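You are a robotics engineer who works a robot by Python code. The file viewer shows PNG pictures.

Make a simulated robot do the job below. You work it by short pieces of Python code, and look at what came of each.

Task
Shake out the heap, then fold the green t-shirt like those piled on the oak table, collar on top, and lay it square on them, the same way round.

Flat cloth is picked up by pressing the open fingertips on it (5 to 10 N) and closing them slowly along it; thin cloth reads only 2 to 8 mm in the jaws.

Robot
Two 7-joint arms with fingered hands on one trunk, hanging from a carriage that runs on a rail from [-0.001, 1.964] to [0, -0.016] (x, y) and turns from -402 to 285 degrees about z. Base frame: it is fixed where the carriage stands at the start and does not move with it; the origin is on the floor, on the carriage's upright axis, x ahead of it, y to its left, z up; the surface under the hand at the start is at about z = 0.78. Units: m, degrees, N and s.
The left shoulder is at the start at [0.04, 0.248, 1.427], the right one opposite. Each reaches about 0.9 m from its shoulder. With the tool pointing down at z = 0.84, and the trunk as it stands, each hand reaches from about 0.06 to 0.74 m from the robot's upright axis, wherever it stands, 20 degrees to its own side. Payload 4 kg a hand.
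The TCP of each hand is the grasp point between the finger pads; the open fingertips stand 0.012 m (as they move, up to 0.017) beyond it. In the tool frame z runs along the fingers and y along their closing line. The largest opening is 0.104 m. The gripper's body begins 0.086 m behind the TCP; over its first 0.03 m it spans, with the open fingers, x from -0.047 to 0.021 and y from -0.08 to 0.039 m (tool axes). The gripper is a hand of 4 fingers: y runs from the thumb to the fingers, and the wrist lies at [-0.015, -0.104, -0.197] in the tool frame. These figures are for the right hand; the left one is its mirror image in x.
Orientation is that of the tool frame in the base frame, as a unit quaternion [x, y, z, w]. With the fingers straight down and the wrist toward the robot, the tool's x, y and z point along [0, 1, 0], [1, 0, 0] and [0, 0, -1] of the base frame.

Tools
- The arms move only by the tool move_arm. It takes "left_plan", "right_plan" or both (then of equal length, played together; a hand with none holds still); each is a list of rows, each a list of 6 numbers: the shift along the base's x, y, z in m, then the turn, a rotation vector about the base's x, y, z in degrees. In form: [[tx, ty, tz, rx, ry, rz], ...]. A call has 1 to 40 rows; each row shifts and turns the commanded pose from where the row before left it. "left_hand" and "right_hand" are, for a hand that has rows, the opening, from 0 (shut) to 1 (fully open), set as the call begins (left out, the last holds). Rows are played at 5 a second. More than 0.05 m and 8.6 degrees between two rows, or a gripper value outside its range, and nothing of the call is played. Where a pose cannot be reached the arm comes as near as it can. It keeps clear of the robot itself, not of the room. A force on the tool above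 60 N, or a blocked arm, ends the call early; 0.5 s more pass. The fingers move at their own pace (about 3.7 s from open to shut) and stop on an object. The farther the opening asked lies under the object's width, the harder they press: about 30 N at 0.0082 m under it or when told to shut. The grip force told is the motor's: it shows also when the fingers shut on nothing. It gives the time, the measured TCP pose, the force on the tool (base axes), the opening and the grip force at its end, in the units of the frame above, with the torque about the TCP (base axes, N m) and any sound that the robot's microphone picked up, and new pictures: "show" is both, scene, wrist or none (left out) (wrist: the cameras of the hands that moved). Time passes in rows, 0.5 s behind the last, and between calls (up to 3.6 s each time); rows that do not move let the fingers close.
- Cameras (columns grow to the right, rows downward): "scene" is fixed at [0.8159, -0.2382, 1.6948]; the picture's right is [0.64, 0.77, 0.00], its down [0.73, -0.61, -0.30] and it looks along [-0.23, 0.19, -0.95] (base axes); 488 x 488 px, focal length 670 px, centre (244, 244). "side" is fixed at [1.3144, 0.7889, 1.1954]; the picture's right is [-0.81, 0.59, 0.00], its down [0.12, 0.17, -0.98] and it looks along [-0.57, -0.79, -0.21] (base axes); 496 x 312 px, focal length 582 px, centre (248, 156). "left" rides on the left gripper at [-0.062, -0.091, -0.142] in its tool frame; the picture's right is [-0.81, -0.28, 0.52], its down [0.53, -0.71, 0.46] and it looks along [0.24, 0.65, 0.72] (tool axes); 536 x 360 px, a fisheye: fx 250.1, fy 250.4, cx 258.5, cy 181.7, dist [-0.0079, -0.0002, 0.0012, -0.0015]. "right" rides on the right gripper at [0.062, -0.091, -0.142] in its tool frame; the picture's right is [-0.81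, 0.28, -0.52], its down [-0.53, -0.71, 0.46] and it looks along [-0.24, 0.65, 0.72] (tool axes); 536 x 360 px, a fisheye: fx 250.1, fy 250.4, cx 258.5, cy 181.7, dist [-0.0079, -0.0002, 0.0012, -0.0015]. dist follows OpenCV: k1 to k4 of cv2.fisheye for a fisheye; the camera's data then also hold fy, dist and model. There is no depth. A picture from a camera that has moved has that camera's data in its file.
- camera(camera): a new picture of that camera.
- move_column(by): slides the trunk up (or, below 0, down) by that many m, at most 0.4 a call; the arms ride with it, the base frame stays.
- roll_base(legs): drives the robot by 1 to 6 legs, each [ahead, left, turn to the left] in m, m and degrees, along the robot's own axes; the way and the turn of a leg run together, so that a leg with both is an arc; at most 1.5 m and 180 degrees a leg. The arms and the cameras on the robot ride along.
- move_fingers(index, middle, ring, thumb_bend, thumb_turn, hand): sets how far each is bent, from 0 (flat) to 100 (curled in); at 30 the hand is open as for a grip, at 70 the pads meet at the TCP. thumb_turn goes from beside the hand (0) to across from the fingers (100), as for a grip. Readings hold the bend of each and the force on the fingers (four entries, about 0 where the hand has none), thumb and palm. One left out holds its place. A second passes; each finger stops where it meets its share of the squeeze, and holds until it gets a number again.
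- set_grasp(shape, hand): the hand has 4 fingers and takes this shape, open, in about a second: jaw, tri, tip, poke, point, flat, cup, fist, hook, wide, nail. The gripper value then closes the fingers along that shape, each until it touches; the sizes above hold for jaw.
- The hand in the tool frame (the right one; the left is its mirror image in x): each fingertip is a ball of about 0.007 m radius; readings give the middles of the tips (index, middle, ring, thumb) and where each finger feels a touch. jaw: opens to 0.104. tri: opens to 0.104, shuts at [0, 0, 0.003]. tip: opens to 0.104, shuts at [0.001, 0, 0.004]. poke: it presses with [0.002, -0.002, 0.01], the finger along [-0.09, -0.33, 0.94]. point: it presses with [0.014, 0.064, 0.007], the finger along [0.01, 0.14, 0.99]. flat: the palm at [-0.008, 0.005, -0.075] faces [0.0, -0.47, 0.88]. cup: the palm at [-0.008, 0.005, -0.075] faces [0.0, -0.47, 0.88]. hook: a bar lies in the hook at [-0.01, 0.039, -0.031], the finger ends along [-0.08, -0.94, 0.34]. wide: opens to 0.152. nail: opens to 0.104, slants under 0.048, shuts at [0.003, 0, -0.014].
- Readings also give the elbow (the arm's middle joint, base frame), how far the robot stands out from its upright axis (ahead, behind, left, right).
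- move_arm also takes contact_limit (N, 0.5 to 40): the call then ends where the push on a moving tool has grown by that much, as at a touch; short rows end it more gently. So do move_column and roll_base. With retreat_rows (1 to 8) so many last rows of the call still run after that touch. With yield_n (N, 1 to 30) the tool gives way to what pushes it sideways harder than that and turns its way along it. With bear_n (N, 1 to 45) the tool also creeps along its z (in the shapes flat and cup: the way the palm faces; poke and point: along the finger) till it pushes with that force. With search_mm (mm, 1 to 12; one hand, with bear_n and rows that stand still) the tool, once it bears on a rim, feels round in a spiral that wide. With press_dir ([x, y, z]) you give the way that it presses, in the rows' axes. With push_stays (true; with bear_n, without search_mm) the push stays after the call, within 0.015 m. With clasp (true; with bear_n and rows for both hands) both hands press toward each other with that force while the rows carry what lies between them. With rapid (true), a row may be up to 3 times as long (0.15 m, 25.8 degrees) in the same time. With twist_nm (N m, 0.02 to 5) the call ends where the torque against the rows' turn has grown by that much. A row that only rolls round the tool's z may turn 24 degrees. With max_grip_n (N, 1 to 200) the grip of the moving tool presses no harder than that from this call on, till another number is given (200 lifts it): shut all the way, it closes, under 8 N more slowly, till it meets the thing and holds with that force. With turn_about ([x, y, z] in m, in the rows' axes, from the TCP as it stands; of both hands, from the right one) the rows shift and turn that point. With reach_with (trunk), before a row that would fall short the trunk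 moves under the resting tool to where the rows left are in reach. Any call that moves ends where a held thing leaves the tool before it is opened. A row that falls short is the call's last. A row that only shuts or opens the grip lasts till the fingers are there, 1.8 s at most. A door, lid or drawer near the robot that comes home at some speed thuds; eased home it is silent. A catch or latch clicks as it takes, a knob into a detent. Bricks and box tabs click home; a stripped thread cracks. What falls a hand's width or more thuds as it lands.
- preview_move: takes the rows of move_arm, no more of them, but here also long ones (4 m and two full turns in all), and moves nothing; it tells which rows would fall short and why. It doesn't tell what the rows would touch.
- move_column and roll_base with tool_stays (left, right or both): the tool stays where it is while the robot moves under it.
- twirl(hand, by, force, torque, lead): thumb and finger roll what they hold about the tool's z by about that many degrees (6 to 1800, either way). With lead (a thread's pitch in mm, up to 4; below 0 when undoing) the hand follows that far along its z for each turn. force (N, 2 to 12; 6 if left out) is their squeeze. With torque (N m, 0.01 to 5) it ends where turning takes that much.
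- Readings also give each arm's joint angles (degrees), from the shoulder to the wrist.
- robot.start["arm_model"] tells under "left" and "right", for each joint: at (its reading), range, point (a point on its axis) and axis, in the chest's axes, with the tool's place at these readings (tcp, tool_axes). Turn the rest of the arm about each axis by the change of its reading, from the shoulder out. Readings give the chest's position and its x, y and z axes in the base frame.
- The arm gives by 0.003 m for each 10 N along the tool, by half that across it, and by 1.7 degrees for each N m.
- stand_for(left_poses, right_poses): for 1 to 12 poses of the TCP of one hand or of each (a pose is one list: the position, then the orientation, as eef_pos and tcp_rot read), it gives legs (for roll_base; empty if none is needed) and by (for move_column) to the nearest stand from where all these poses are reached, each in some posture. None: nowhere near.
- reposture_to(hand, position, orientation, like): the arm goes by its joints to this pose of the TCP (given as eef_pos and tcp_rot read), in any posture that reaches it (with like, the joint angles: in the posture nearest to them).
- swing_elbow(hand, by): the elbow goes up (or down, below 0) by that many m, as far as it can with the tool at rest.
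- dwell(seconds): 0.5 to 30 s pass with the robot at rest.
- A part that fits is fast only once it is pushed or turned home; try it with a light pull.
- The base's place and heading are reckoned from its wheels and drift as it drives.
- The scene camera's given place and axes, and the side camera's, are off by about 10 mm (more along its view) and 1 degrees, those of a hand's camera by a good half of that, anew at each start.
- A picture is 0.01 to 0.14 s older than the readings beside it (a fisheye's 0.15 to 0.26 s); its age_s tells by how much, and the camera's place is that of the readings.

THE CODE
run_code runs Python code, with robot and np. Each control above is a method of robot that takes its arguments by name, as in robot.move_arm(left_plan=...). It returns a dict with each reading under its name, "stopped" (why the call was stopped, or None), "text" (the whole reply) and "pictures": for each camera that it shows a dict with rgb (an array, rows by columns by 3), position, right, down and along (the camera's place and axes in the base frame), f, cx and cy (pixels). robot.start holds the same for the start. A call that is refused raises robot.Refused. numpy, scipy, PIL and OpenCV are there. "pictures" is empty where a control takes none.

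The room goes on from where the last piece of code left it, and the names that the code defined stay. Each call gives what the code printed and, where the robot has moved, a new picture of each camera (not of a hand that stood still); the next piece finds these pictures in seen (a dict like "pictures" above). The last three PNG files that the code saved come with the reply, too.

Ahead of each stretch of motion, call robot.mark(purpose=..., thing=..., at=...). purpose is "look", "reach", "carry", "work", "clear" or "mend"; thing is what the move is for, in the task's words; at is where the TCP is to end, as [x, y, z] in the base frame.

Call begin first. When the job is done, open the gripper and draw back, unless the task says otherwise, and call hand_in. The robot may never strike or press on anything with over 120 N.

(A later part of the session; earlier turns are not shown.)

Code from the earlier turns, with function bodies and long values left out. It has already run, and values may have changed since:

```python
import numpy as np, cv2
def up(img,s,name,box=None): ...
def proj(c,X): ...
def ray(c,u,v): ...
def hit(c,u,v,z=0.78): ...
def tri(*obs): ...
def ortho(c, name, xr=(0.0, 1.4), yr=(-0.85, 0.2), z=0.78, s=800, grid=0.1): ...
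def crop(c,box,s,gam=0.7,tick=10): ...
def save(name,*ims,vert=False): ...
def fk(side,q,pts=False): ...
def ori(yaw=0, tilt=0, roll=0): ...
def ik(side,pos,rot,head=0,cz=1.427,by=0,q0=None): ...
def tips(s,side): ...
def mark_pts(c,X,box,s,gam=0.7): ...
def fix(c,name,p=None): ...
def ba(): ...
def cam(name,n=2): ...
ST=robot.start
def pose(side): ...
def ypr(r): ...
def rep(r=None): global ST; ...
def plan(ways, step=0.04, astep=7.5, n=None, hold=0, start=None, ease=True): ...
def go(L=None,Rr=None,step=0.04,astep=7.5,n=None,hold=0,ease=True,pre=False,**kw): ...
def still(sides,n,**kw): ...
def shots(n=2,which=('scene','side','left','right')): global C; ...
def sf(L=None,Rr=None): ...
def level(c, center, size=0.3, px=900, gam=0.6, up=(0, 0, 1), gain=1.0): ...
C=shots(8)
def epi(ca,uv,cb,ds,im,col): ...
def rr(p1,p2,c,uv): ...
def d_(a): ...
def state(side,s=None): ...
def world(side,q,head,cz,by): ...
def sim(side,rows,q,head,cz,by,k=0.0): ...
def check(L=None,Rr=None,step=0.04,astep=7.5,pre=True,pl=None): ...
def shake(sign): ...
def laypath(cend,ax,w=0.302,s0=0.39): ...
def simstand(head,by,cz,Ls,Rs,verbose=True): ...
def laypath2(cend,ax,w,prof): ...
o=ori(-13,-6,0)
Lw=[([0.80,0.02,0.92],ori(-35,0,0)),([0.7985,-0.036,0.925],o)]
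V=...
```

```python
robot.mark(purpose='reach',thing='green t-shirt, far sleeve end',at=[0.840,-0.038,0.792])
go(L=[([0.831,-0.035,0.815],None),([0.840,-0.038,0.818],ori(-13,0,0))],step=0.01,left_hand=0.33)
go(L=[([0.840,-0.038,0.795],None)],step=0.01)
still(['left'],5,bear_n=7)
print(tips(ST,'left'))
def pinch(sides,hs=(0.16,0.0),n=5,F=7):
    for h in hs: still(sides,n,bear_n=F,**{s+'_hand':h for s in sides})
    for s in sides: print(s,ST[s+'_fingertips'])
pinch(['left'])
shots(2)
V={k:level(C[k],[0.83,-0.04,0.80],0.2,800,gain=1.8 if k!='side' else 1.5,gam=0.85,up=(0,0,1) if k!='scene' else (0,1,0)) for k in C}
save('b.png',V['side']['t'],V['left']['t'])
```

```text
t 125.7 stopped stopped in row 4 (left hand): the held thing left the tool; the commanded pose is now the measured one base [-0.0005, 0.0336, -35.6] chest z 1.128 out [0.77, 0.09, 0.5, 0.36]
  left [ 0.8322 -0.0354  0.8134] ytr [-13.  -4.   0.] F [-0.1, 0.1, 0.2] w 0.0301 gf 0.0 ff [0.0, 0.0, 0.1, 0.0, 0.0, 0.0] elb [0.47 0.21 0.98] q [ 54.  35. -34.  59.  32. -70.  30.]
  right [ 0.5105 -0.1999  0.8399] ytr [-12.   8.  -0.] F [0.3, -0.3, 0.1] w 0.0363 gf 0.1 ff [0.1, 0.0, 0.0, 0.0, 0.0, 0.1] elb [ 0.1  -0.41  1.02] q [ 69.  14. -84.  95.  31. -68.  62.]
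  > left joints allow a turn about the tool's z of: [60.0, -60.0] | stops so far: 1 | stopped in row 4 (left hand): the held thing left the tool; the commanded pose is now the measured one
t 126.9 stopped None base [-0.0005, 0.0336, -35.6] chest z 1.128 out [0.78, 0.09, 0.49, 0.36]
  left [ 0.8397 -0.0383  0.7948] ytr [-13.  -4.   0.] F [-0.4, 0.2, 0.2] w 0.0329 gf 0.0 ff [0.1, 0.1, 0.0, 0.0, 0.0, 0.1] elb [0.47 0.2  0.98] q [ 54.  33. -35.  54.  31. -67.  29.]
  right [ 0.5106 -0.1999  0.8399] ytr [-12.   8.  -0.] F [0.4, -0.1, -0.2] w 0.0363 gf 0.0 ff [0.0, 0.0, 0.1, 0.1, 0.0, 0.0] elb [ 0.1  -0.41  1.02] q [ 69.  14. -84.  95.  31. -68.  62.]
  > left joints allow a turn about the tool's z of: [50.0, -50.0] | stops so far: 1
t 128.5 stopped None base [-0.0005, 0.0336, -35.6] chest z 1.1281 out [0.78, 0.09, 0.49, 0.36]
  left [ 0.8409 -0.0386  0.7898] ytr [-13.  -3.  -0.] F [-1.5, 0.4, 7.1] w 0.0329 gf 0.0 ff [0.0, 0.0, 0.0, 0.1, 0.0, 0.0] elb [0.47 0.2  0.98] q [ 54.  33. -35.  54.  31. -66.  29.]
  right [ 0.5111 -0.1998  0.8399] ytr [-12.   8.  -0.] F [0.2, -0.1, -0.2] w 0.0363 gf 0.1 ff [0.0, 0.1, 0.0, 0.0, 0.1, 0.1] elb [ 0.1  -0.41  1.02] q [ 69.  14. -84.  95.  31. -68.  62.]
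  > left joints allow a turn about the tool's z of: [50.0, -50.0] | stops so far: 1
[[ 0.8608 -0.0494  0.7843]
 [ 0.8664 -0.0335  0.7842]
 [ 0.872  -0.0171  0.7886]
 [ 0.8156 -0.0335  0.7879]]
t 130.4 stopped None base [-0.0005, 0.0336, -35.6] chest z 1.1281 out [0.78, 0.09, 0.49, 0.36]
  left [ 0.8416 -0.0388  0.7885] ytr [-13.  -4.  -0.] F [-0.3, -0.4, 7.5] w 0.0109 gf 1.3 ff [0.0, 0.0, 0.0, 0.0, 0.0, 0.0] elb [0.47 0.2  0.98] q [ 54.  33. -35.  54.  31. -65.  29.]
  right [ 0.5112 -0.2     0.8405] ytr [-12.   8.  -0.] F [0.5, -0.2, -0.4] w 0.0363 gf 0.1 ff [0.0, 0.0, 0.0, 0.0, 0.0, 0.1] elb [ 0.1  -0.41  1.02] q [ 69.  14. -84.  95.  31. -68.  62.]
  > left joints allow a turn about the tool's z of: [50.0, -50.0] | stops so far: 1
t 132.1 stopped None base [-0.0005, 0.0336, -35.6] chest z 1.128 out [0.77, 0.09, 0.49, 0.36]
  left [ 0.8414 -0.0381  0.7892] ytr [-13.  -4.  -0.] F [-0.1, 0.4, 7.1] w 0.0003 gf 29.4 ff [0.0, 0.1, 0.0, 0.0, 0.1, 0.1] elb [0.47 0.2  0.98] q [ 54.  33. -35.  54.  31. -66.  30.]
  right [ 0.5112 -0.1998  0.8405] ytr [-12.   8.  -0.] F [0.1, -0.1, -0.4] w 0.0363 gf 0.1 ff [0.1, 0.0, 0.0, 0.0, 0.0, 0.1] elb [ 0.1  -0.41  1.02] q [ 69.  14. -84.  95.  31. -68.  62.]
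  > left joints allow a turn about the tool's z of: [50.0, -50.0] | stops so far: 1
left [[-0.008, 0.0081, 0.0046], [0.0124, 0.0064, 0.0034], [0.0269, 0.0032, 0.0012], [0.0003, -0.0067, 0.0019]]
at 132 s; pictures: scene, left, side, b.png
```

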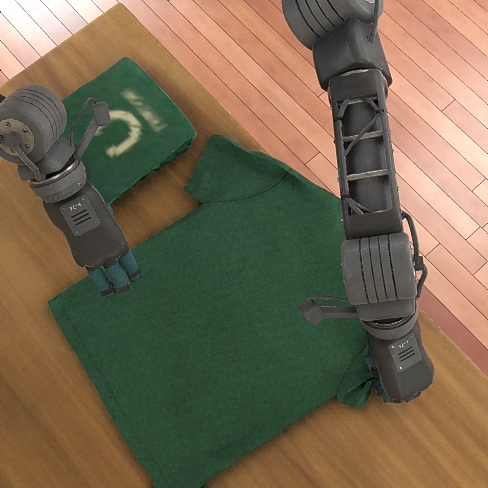

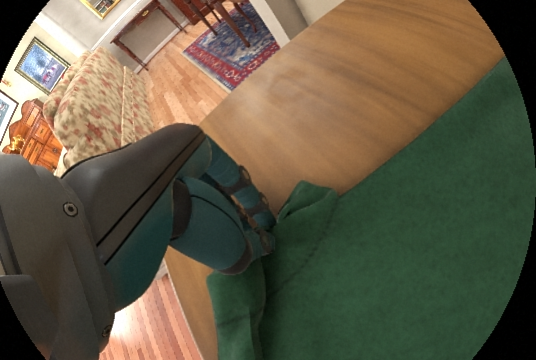

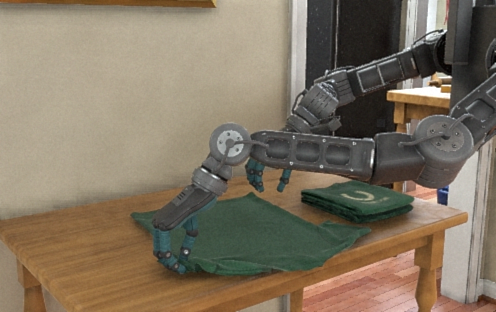

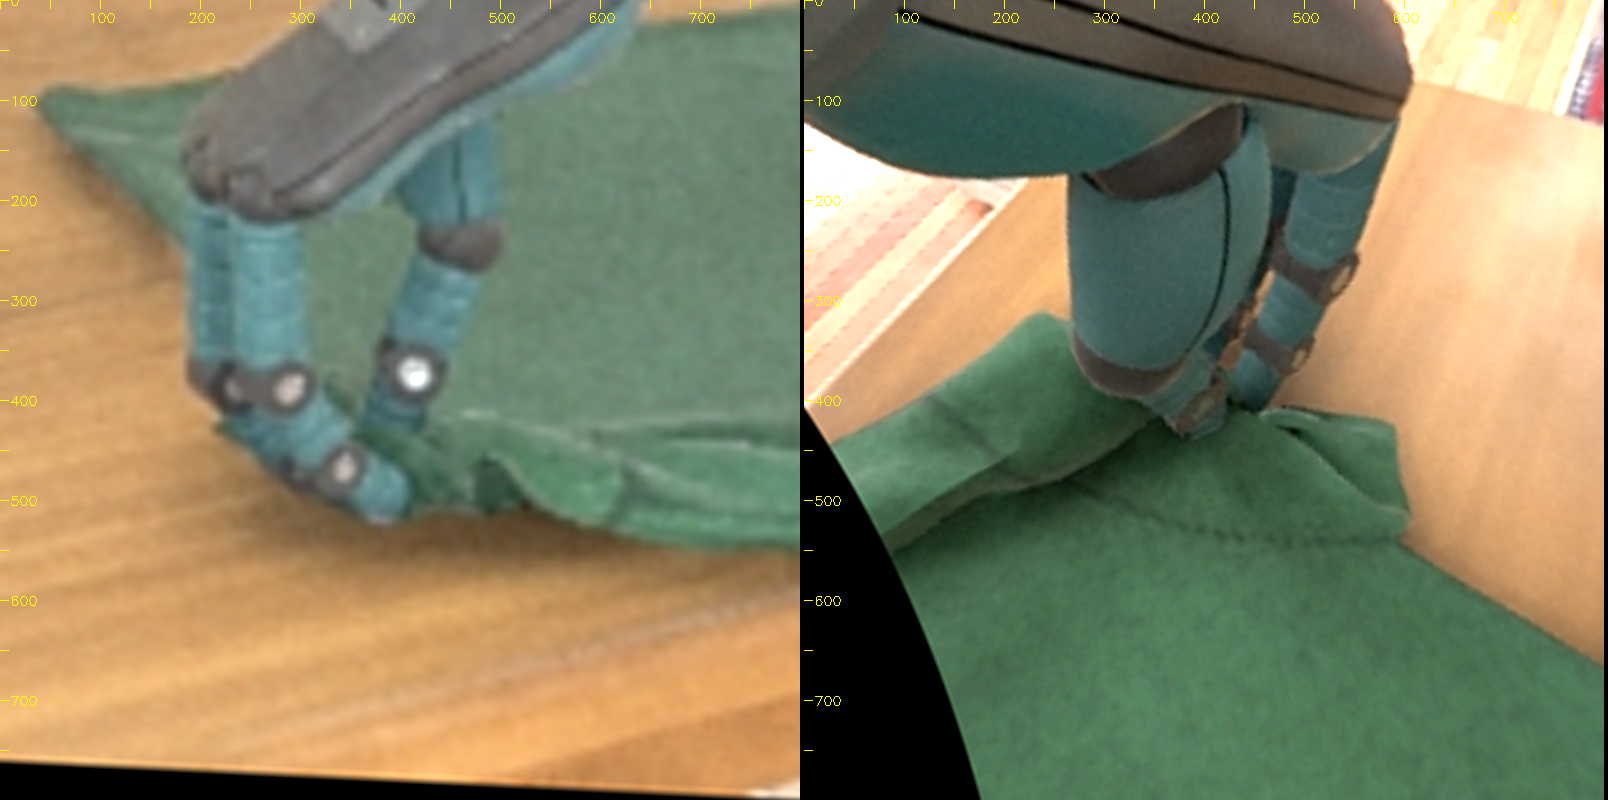

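```python
robot.mark(purpose='reach',thing='green t-shirt, far hem corner',at=[0.775,-0.325,0.79])
Lw=[([0.839,-0.038,0.805],ori(-14,8,0)),([0.83,-0.038,0.82],ori(-18,30,0))]
Rw=[([0.57,-0.24,0.86],None),([0.635,-0.29,0.86],ori(-8,12,0))]
check(Lw,Rw,0.025)
go(L=Lw,Rr=Rw,step=0.025)
shots(2)
V={k:level(C[k],[0.82,-0.04,0.80],0.24,800,gain=1.8 if k!='side' else 1.5,gam=0.85,up=(0,0,1) if k!='scene' else (0,1,0)) for k in C}
save('b.png',V['side']['t'],V['left']['t'])
for head,by,cz in [(-5,0,1.128),(-5,0,1.09),(-7,0,1.07),(-5,-0.012,1.10)]:
    print(head,by,cz,ik('left',[0.83,-0.038,0.82],ori(-18,30),head,cz,by),ik('right',[0.775,-0.325,0.79],ori(-5,0),head,cz,by))
```

```text
left rows 8 elbow min y 0.211 min z 0.932 | wrist min y 0.000 min z 0.938 | err 0.000 end q [ 31.  44. -31.  84.   2. -44.  56.] elbow [0.42 0.3  0.93]
right rows 8 elbow min y -0.407 min z 1.021 | wrist min y -0.285 min z 1.025 | err 0.000 end q [ 74.   4. -80.  59.  45. -47.  37.] elbow [ 0.15 -0.37  1.04]
every row is in reach
t 134.2 stopped None base [-0.0005, 0.0336, -35.6] chest z 1.1284 out [0.76, 0.09, 0.54, 0.32]
  left [ 0.8274 -0.0383  0.8152] ytr [-18.  29.   0.] F [-0.5, 0.1, -0.3] w 0.0 gf 30.0 ff [0.0, 0.0, 0.0, 0.1, 0.0, 0.0] elb [0.42 0.3  0.93] q [ 30.  44. -30.  84.   2. -44.  55.]
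  right [ 0.6336 -0.2908  0.8598] ytr [-8. 12.  0.] F [0.1, 0.0, -0.5] w 0.0363 gf 0.0 ff [0.0, 0.0, 0.0, 0.1, 0.0, 0.1] elb [ 0.15 -0.37  1.04] q [ 74.   4. -79.  59.  44. -47.  37.]
  > left joints allow a turn about the tool's z of: [40.0, -140.0] | right joints allow a turn about the tool's z of: [60.0, -50.0] | stops so far: 1
-5 0 1.128 (0.0, 0.0, array([ 55.,  -3., -33.,  40.,   4., -25.,  24.]), array([0.34, 0.19, 0.96])) (0.0, 0.0, array([ 64.,   7., -19.,  28.,  18., -53.,   3.]), array([ 0.32, -0.31,  1.01]))
-5 0 1.09 (0.0, 0.0, array([ 56.,  -1., -33.,  46.,   6., -31.,  22.]), array([0.34, 0.19, 0.93])) (0.0, 0.0, array([ 64.,   8., -20.,  34.,  19., -59.,   5.]), array([ 0.32, -0.31,  0.98]))
-7 0 1.07 (0.0, 0.0, array([ 54.,   2., -32.,  52.,   7., -36.,  22.]), array([0.35, 0.2 , 0.9 ])) (0.0, 0.0, array([ 69.,   5., -20.,  29.,  18., -59.,   3.]), array([ 0.32, -0.31,  0.98]))
-5 -0.012 1.1 (0.0, 0.0, array([ 55.,  -0., -33.,  46.,   7., -30.,  21.]), array([0.34, 0.19, 0.93])) (0.0, 0.0, array([ 64.,   7., -20.,  34.,  18., -59.,   6.]), array([ 0.32, -0.32,  0.98]))
at 135 s; pictures: scene, right, left, side, b.png
```

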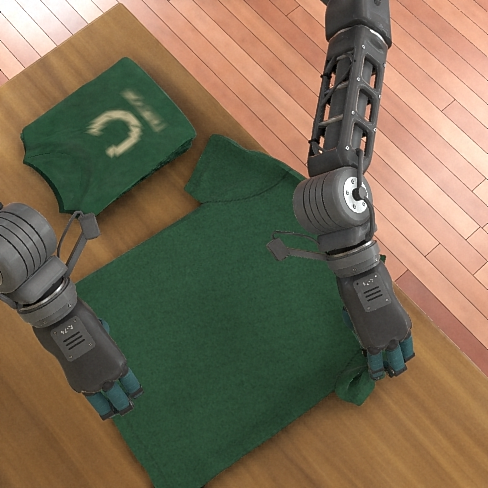

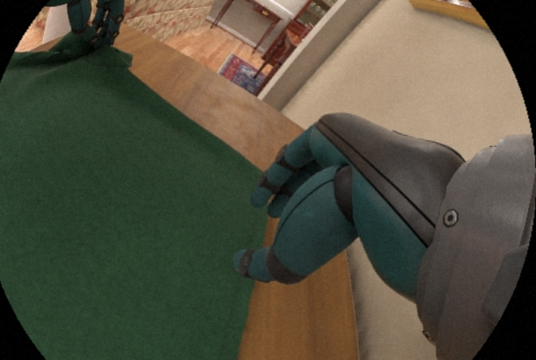

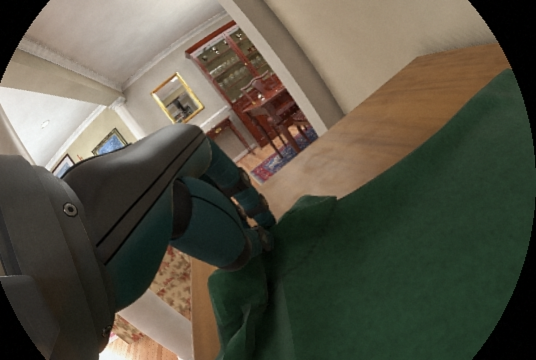

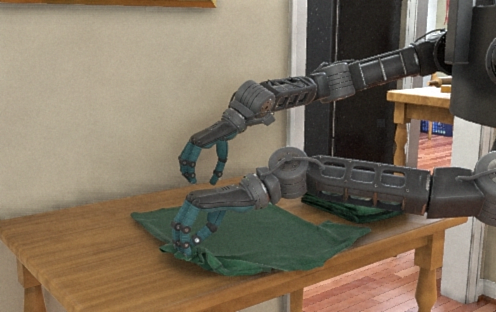

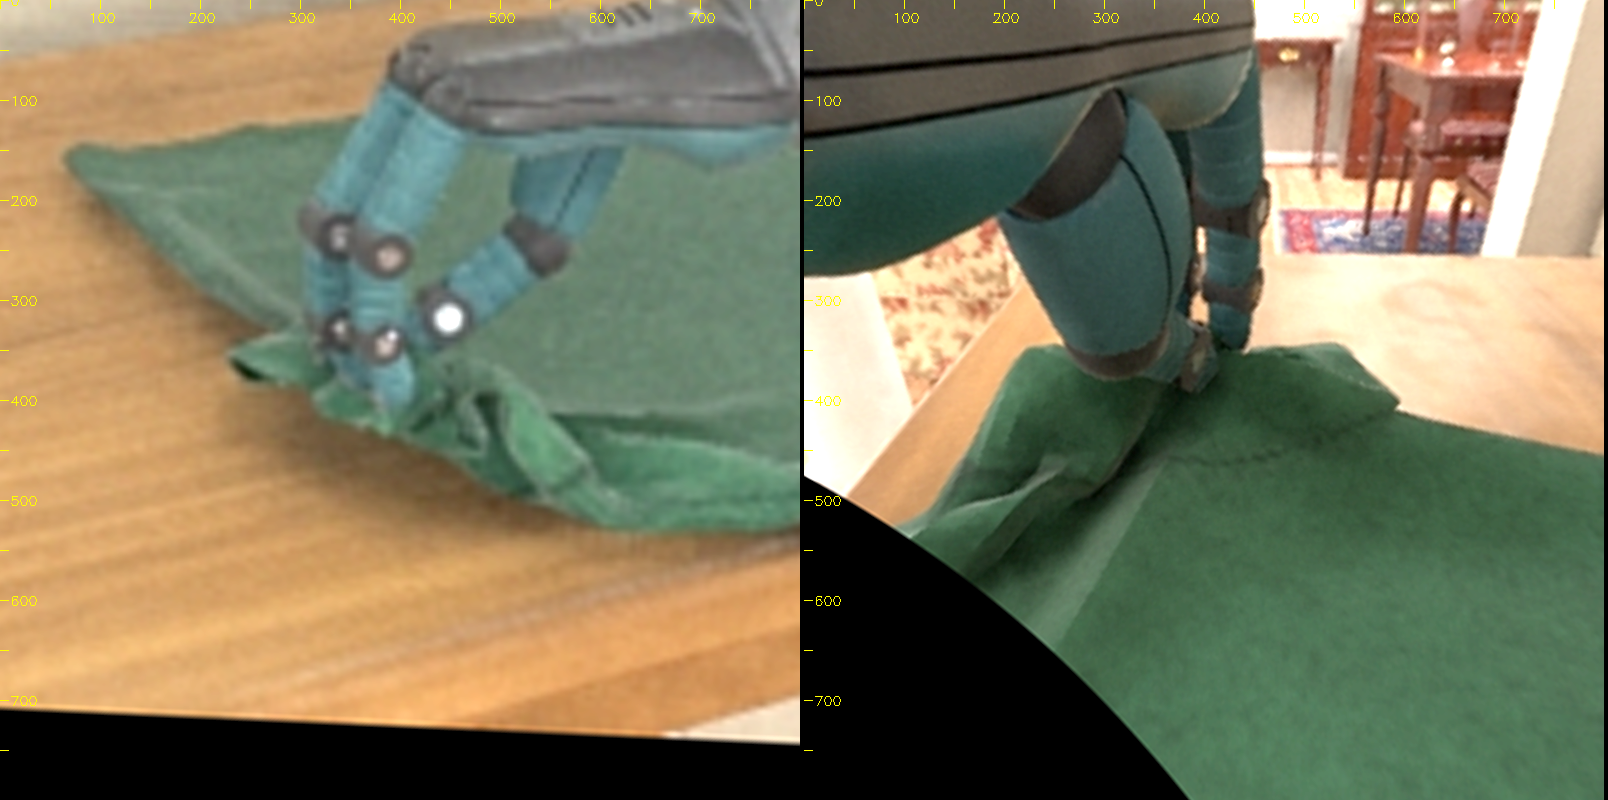

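```python
rep(robot.swing_elbow(hand='right',by=-0.075))
def simturn(side,dh,dy,n=8):
    q,head,cz,by=state(side); p,r,_=world(side,q,head,cz,by); out=[]
    for i in range(1,n+1):
        h=head+dh*i/n; b=by+dy*i/n; p1,r1,_=world(side,q,h,cz,b)
        o=sim(side,[np.r_[p-p1,np.degrees((r*r1.inv()).as_rotvec())]],q,h,cz,b)[0]; q=o[0]; out.append(o[1].round(3))
    return out,q.round()
print(simturn('right',31,-0.034)); print(simturn('left',31,-0.034))
```

```text
t 138.1 stopped None base [-0.0005, 0.0336, -35.6] chest z 1.1278 out [0.76, 0.09, 0.54, 0.31]
  left [ 0.8277 -0.0383  0.8148] ytr [-18.  30.  -0.] F [-0.6, -0.1, 0.2] w 0.0 gf 30.1 ff [0.0, 0.0, 0.1, 0.1, 0.0, 0.0] elb [0.42 0.3  0.93] q [ 30.  44. -30.  84.   1. -44.  55.]
  right [ 0.6342 -0.2902  0.8597] ytr [-8. 12. -0.] F [0.1, -0.1, -0.3] w 0.0363 gf 0.1 ff [0.1, 0.0, 0.1, 0.1, 0.1, 0.0] elb [ 0.14 -0.32  0.97] q [ 58.  -4. -49.  59.  24. -56.  20.]
  > stops so far: 1
([array([ 0.149, -0.337,  0.961]), array([ 0.155, -0.353,  0.951]), array([ 0.16 , -0.368,  0.942]), array([ 0.166, -0.382,  0.935]), array([ 0.172, -0.396,  0.929]), array([ 0.179, -0.409,  0.925]), array([ 0.185, -0.423,  0.922]), array([ 0.192, -0.436,  0.922])], array([ 37.,  35., -33., 100.,  20., -72.,  38.]))
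([array([0.41 , 0.291, 0.925]), array([0.401, 0.281, 0.925]), array([0.391, 0.272, 0.928]), array([0.382, 0.261, 0.932]), array([0.373, 0.25 , 0.939]), array([0.365, 0.237, 0.949]), array([0.356, 0.223, 0.962]), array([0.347, 0.204, 0.979])], array([ 59.,   1., -50.,  39.,   8., -24.,  37.]))
at 138 s; pictures: scene, side
```

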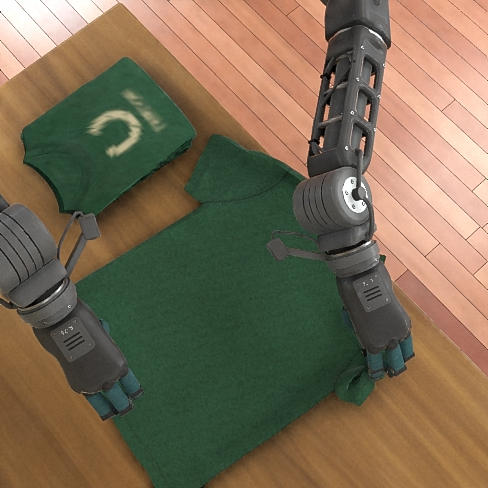

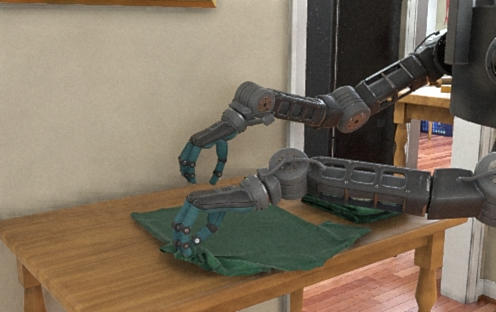

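```python
def leg(dy,dh):
    h=np.radians(ST['robot x, y, heading'][2]); return [dy*np.sin(h),dy*np.cos(h),dh]
rep(robot.roll_base(legs=[leg(-0.017,16)],tool_stays='both'))
Rw=[([0.712,-0.31,0.85],ori(-7,10,0))]
check(None,Rw,0.025)
go(Rr=Rw,step=0.025)
print(simturn('right',14.5,-0.017))
```

```text
t 141.2 stopped None base [0.0011, 0.0177, -19.6] chest z 1.1277 out [0.83, 0.09, 0.44, 0.4]
  left [ 0.8278 -0.0384  0.8147] ytr [-18.  29.   0.] F [-0.8, 0.0, 0.6] w 0.0 gf 29.7 ff [0.0, 0.0, 0.0, 0.1, 0.1, 0.0] elb [0.38 0.26 0.93] q [ 46.  23. -41.  66.   2. -37.  44.]
  right [ 0.6341 -0.2906  0.8595] ytr [-8. 12. -0.] F [0.0, 0.2, -0.3] w 0.0363 gf 0.0 ff [0.0, 0.0, 0.0, 0.0, 0.0, 0.0] elb [ 0.17 -0.38  0.93] q [ 48.  16. -42.  83.  20. -66.  29.]
  > stops so far: 1
right rows 5 elbow min y -0.378 min z 0.938 | wrist min y -0.306 min z 1.026 | err 0.000 end q [ 60.   6. -42.  53.  25. -55.  19.] elbow [ 0.23 -0.34  0.99]
every row is in reach
t 142.7 stopped None base [0.0011, 0.0177, -19.5] chest z 1.1277 out [0.84, 0.09, 0.44, 0.34]
  left [ 0.8284 -0.0375  0.8149] ytr [-18.  29.   0.] F [-0.7, -0.4, 0.4] w 0.0 gf 29.7 ff [0.0, 0.0, 0.0, 0.0, 0.0, 0.0] elb [0.38 0.26 0.93] q [ 46.  23. -41.  66.   2. -37.  44.]
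  right [ 0.7132 -0.3098  0.8502] ytr [-7. 10.  0.] F [0.2, -0.1, 0.2] w 0.0363 gf 0.0 ff [0.0, 0.0, 0.1, 0.0, 0.0, 0.0] elb [ 0.23 -0.34  0.99] q [ 60.   6. -42.  52.  26. -55.  18.]
  > right joints allow a turn about the tool's z of: [60.0, -40.0] | stops so far: 1
([array([ 0.229, -0.348,  0.979]), array([ 0.231, -0.356,  0.973]), array([ 0.233, -0.364,  0.967]), array([ 0.235, -0.371,  0.962]), array([ 0.238, -0.379,  0.958]), array([ 0.24 , -0.385,  0.954]), array([ 0.243, -0.392,  0.95 ]), array([ 0.245, -0.399,  0.947])], array([ 48.,  26., -35.,  76.,  24., -64.,  28.]))
at 143 s; pictures: scene, right, side
```

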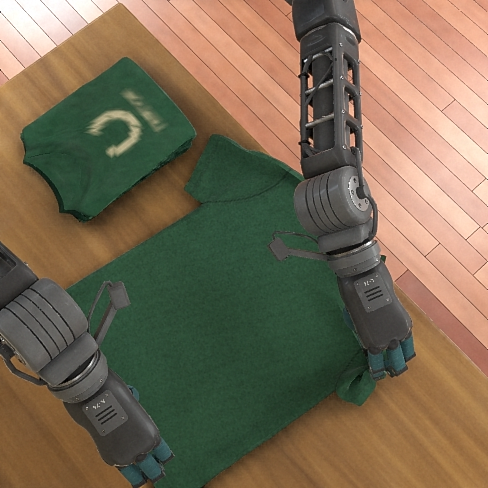

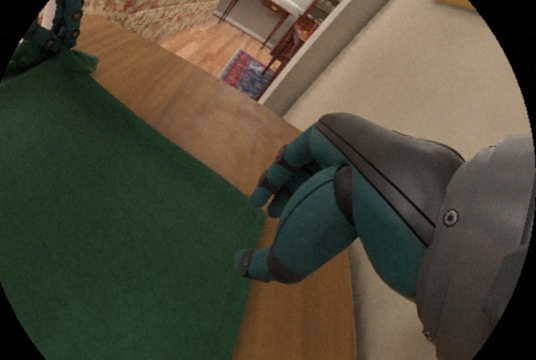

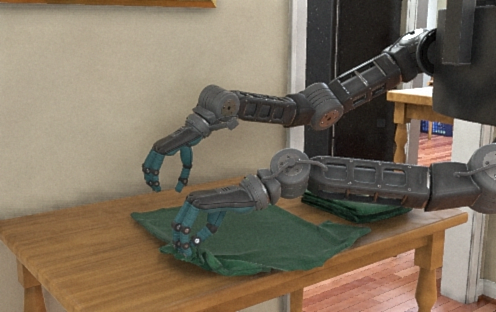

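```python
rep(robot.roll_base(legs=[leg(-0.017,14)],tool_stays='both'))
shots(3)
save('a.png',ortho(C['right'],None,(0.65,0.9),(-0.42,-0.15),z=0.785,s=2600,grid=0.02),ortho(C['side'],None,(0.65,0.9),(-0.42,-0.15),z=0.785,s=2600,grid=0.02))
save('b.png',ortho(C['scene'],None,(0.35,0.95),(-0.40,0.15),z=0.785,s=1600,grid=0.05))
```

```text
t 145.4 stopped None base [-0.0059, -0.0024, -5.2] chest z 1.1279 out [0.86, 0.09, 0.32, 0.46]
  left [ 0.8286 -0.0338  0.8146] ytr [-18.  30.   0.] F [-0.6, -0.2, -0.2] w 0.0 gf 29.6 ff [0.1, 0.0, 0.0, 0.1, 0.0, 0.0] elb [0.35 0.21 0.97] q [ 58.   2. -47.  41.   7. -26.  35.]
  right [ 0.7136 -0.3062  0.8501] ytr [-7. 10. -0.] F [-0.2, 0.2, -0.3] w 0.0363 gf 0.0 ff [0.1, 0.0, 0.0, 0.0, 0.0, 0.1] elb [ 0.24 -0.4   0.95] q [ 48.  26. -36.  76.  23. -64.  28.]
  > stops so far: 1
at 145 s; pictures: scene, right, left, side, a.png, b.png
```

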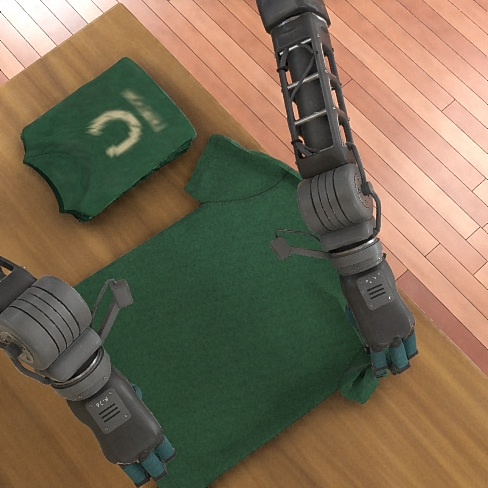

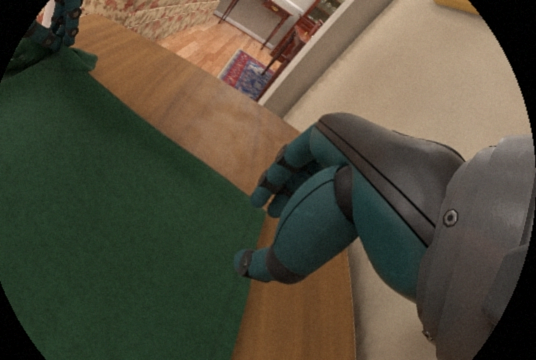

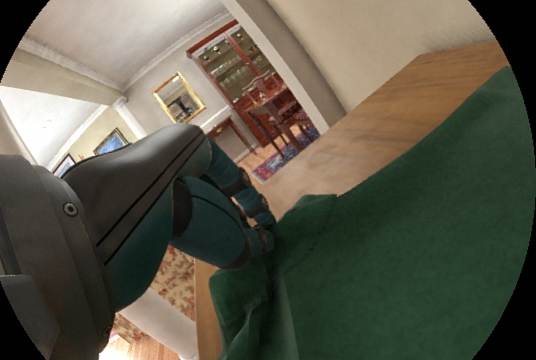

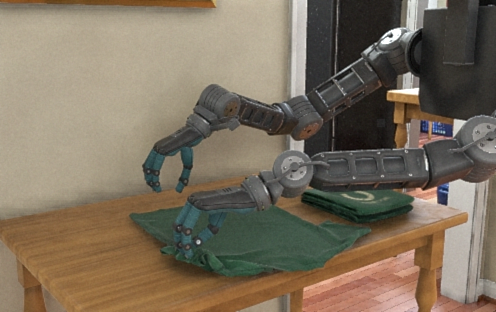

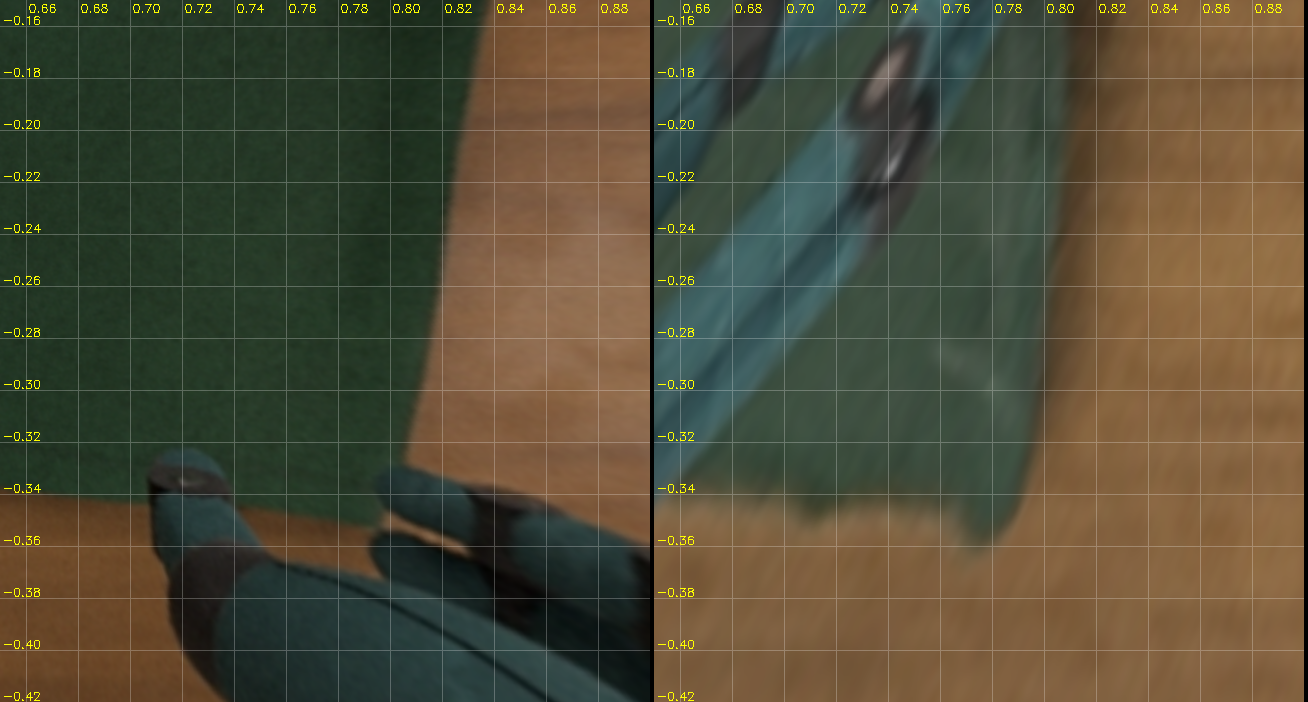

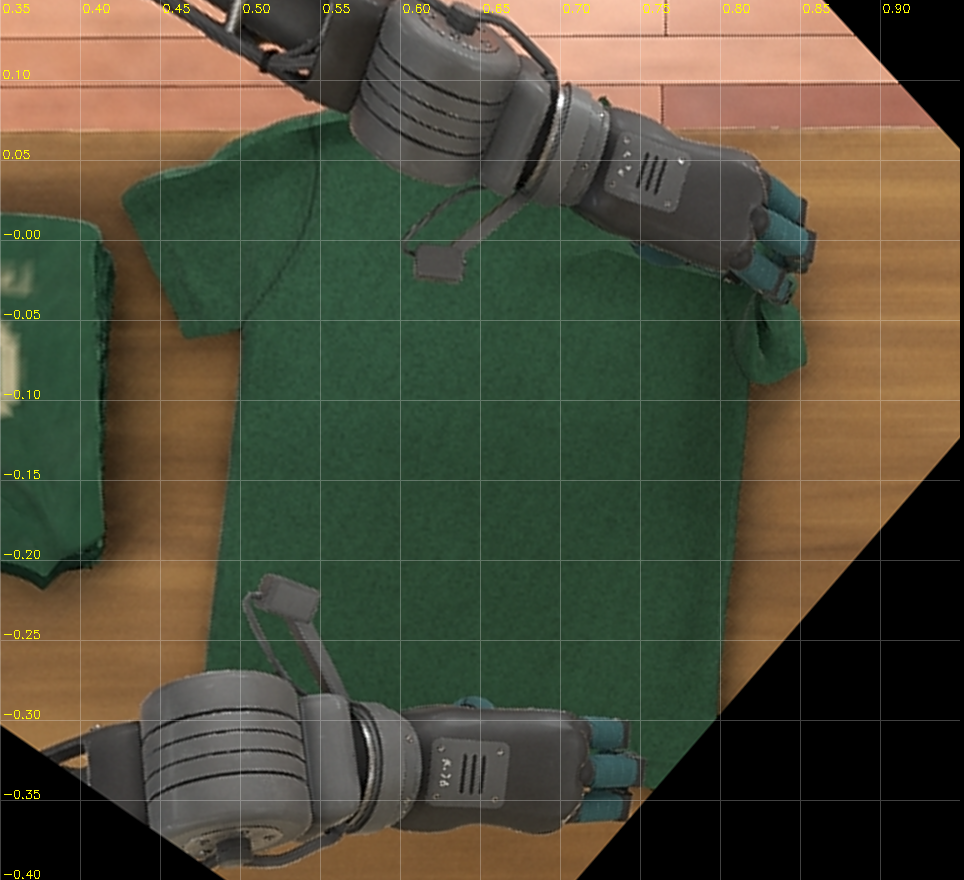

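```python
TL,TR=tips(ST,'left'),tips(ST,'right')
save('a.png',mark_pts(C['side'],np.r_[TL,TR],(125,140,235,280),7),mark_pts(C['scene'],TR,(100,410,200,488),7))
print(TR)
```

```text
[[ 0.7398 -0.3039  0.8503]
 [ 0.7376 -0.3198  0.8506]
 [ 0.7357 -0.3372  0.8551]
 [ 0.6885 -0.3032  0.8432]]
at 145 s; pictures: a.png
```

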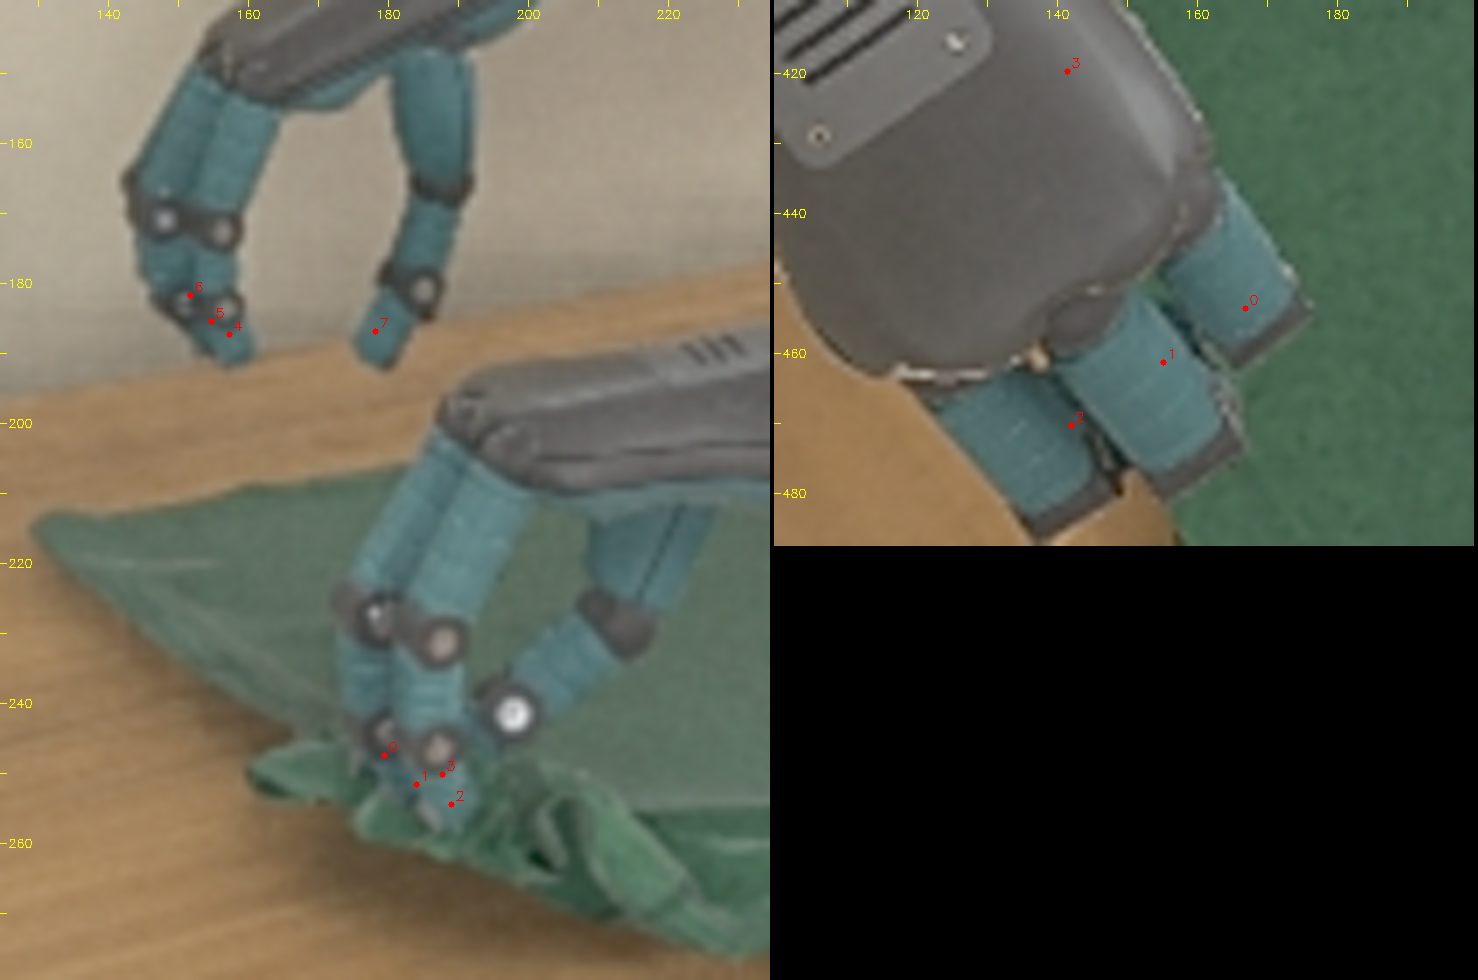

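```python
for x,t in [(0.782,0),(0.778,0),(0.782,2)]:
    check(None,[([x-0.005,-0.322,0.82],ori(-5,t,0)),([x,-0.322,0.789],None)],0.025)
print(hit(C['scene'],207,487,0.79),hit(C['scene'],158,487,0.785),hit(C['scene'],250,452,0.79))
print(tri((C['side'],130,214),(C['right'],263,223)))
```

```text
right rows 6 elbow min y -0.391 min z 0.958 | wrist min y -0.329 min z 0.986 | err 0.001 end q [ 75.   3. -34.   7.  34. -43.   0.] elbow [ 0.34 -0.28  1.07]
every row is in reach
right rows 5 elbow min y -0.389 min z 0.960 | wrist min y -0.329 min z 0.986 | err 0.000 end q [ 69.   8. -37.  21.  33. -49.   6.] elbow [ 0.33 -0.31  1.04]
every row is in reach
right rows 6 elbow min y -0.392 min z 0.957 | wrist min y -0.328 min z 0.982 | err 0.000 end q [ 68.   9. -37.  24.  32. -48.   7.] elbow [ 0.32 -0.31  1.03]
every row is in reach
[ 0.7989 -0.2959  0.79  ] [ 0.7584 -0.3429  0.785 ] [ 0.8027 -0.2277  0.79  ]
(array([ 0.7816, -0.3537,  0.7831]), [array([0.7, 0.6]), array([ 1.5, -1. ])])
at 145 s; pictures: scene, side
```

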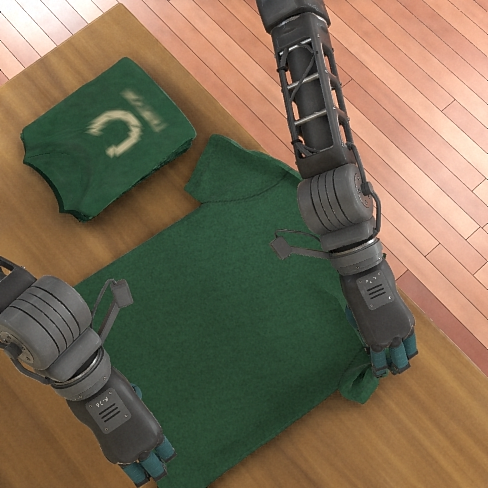

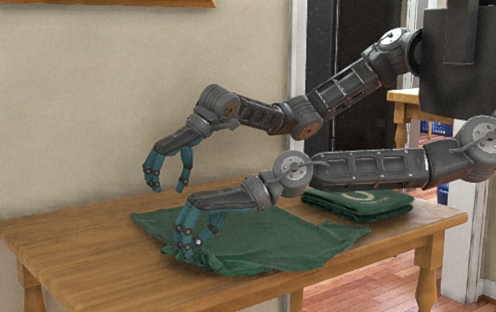

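```python
robot.mark(purpose='reach',thing='green t-shirt, far hem corner',at=[0.778,-0.322,0.79])
go(Rr=[([0.772,-0.321,0.83],ori(-6,0,0)),([0.778,-0.322,0.801],None)],step=0.022,right_hand=0.23)
print(tips(ST,'right'))
shots(3)
V={k:level(C[k],[0.78,-0.32,0.79],0.13,800,gain=1.8 if k!='side' else 1.5,gam=0.85,up=(0,0,1) if k!='scene' else (0,1,0)) for k in C}
save('b.png',V['side']['t'],V['right']['t'])
```

```text
t 147.1 stopped None base [-0.0059, -0.0024, -5.2] chest z 1.128 out [0.86, 0.09, 0.32, 0.35]
  left [ 0.8287 -0.0338  0.8146] ytr [-18.  29.   0.] F [-0.2, -0.3, 0.1] w 0.0 gf 30.2 ff [0.0, 0.0, 0.0, 0.0, 0.1, 0.0] elb [0.35 0.21 0.97] q [ 58.   2. -47.  41.   7. -26.  35.]
  right [ 0.7778 -0.3216  0.801 ] ytr [-6.  0.  0.] F [0.2, -0.1, 0.0] w 0.0217 gf 0.0 ff [0.0, 0.0, 0.0, 0.0, 0.1, 0.0] elb [ 0.32 -0.31  1.03] q [ 68.   9. -36.  26.  31. -52.   9.]
  > right joints allow a turn about the tool's z of: [20.0, -10.0] | stops so far: 1
[[ 0.7965 -0.3178  0.7975]
 [ 0.7955 -0.3342  0.7973]
 [ 0.7941 -0.3511  0.8002]
 [ 0.7577 -0.3199  0.798 ]]
at 147 s; pictures: scene, right, side, b.png
```

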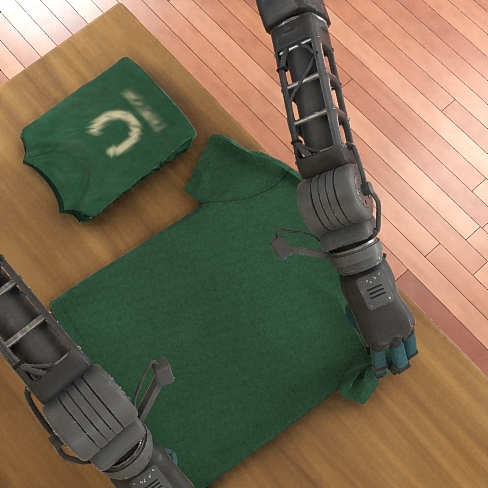

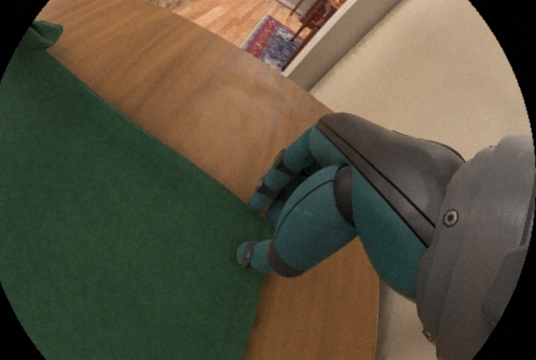

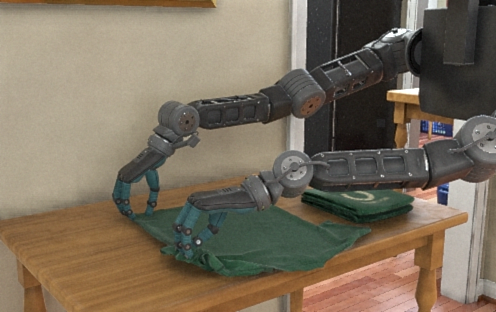

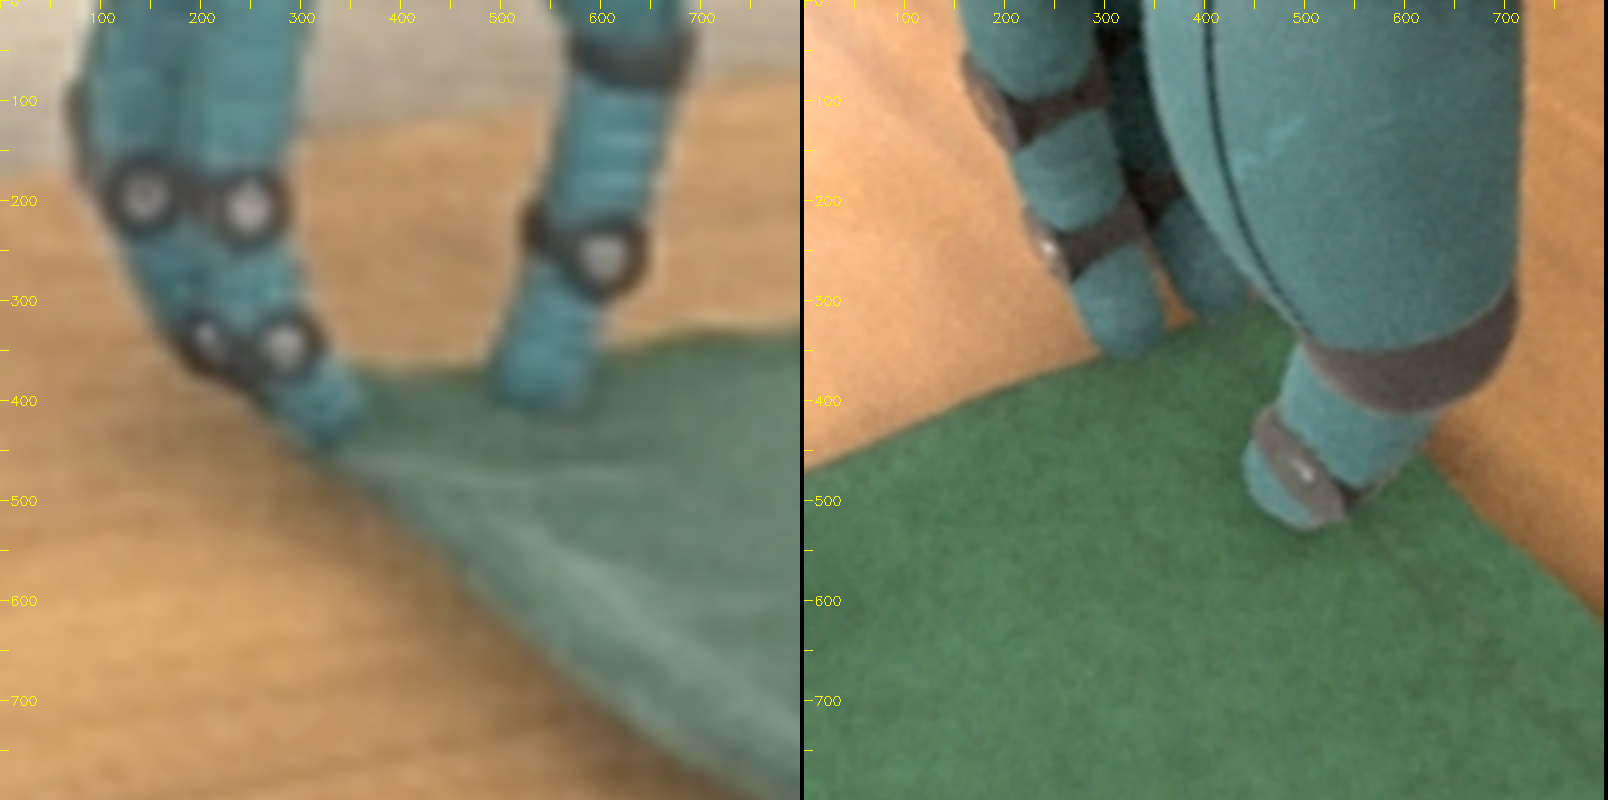

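```python
go(Rr=[([0.781,-0.322,0.793],None)],step=0.006)
still(['right'],4,bear_n=6)
print(tips(ST,'right'))
rep(robot.move_arm(right_plan=[[-0.003,0.0003,0,0,0,0]]*4+[[0.]*6]*4,bear_n=6,right_hand=0.0))
print(ST['right_fingertips'])
shots(3)
V={k:level(C[k],[0.78,-0.32,0.79],0.13,800,gain=1.8 if k!='side' else 1.5,gam=0.85,up=(0,0,1) if k!='scene' else (0,1,0)) for k in C}
save('b.png',V['side']['t'],V['right']['t'])
```

```text
t 148.0 stopped None base [-0.0059, -0.0025, -5.2] chest z 1.128 out [0.86, 0.09, 0.32, 0.34]
  left [ 0.829  -0.0342  0.8146] ytr [-18.  29.   0.] F [-0.2, -0.4, 0.1] w 0.0 gf 30.2 ff [0.0, 0.1, 0.1, 0.1, 0.0, 0.1] elb [0.35 0.21 0.97] q [ 58.   2. -47.  41.   7. -26.  35.]
  right [ 0.783  -0.3217  0.7989] ytr [-6.  0.  0.] F [-1.3, -0.2, 7.5] w 0.0239 gf 0.0 ff [0.0, 0.1, 0.1, 0.1, 0.0, 0.0] elb [ 0.33 -0.3   1.05] q [ 71.   6. -35.  17.  32. -48.   6.]
  > right joints allow a turn about the tool's z of: [10.0, 0.0] | stops so far: 1
t 149.4 stopped None base [-0.0059, -0.0024, -5.2] chest z 1.128 out [0.86, 0.09, 0.32, 0.34]
  left [ 0.8291 -0.0341  0.8149] ytr [-18.  30.   0.] F [-0.2, -0.4, 0.1] w 0.0 gf 30.0 ff [0.1, 0.1, 0.0, 0.1, 0.0, 0.0] elb [0.35 0.21 0.97] q [ 58.   2. -47.  41.   7. -26.  35.]
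  right [ 0.7828 -0.3226  0.7992] ytr [-6.  0.  0.] F [-1.6, -0.9, 7.1] w 0.0226 gf 0.2 ff [0.1, 0.1, 0.0, 0.0, 0.0, 0.0] elb [ 0.33 -0.3   1.05] q [ 71.   6. -35.  17.  32. -48.   6.]
  > right joints allow a turn about the tool's z of: [20.0, 0.0] | stops so far: 1
[[ 0.8015 -0.3188  0.7957]
 [ 0.8006 -0.3352  0.7955]
 [ 0.7991 -0.352   0.7984]
 [ 0.7636 -0.3206  0.7953]]
t 151.5 stopped None base [-0.0059, -0.0024, -5.2] chest z 1.1278 out [0.86, 0.09, 0.32, 0.37]
  left [ 0.8292 -0.0339  0.815 ] ytr [-18.  30.   0.] F [-0.3, -0.2, -0.1] w 0.0 gf 29.8 ff [0.0, 0.1, 0.0, 0.1, 0.0, 0.0] elb [0.35 0.21 0.97] q [ 58.   2. -47.  41.   7. -26.  35.]
  right [ 0.7711 -0.32    0.799 ] ytr [-6.  0.  0.] F [-1.2, 0.3, 6.1] w 0.0 gf 30.1 ff [0.0, 0.0, 0.1, 0.0, 0.0, 0.0] elb [ 0.31 -0.32  1.01] q [ 64.  12. -36.  33.  30. -54.  12.]
  > right joints allow a turn about the tool's z of: [30.0, -20.0] | stops so far: 1
[[0.0069, 0.0024, 0.0042], [-0.0099, 0.0023, 0.0046], [-0.0283, -0.0003, -0.0005], [-0.0012, -0.006, 0.0029]]
at 152 s; pictures: scene, right, side, b.png
```

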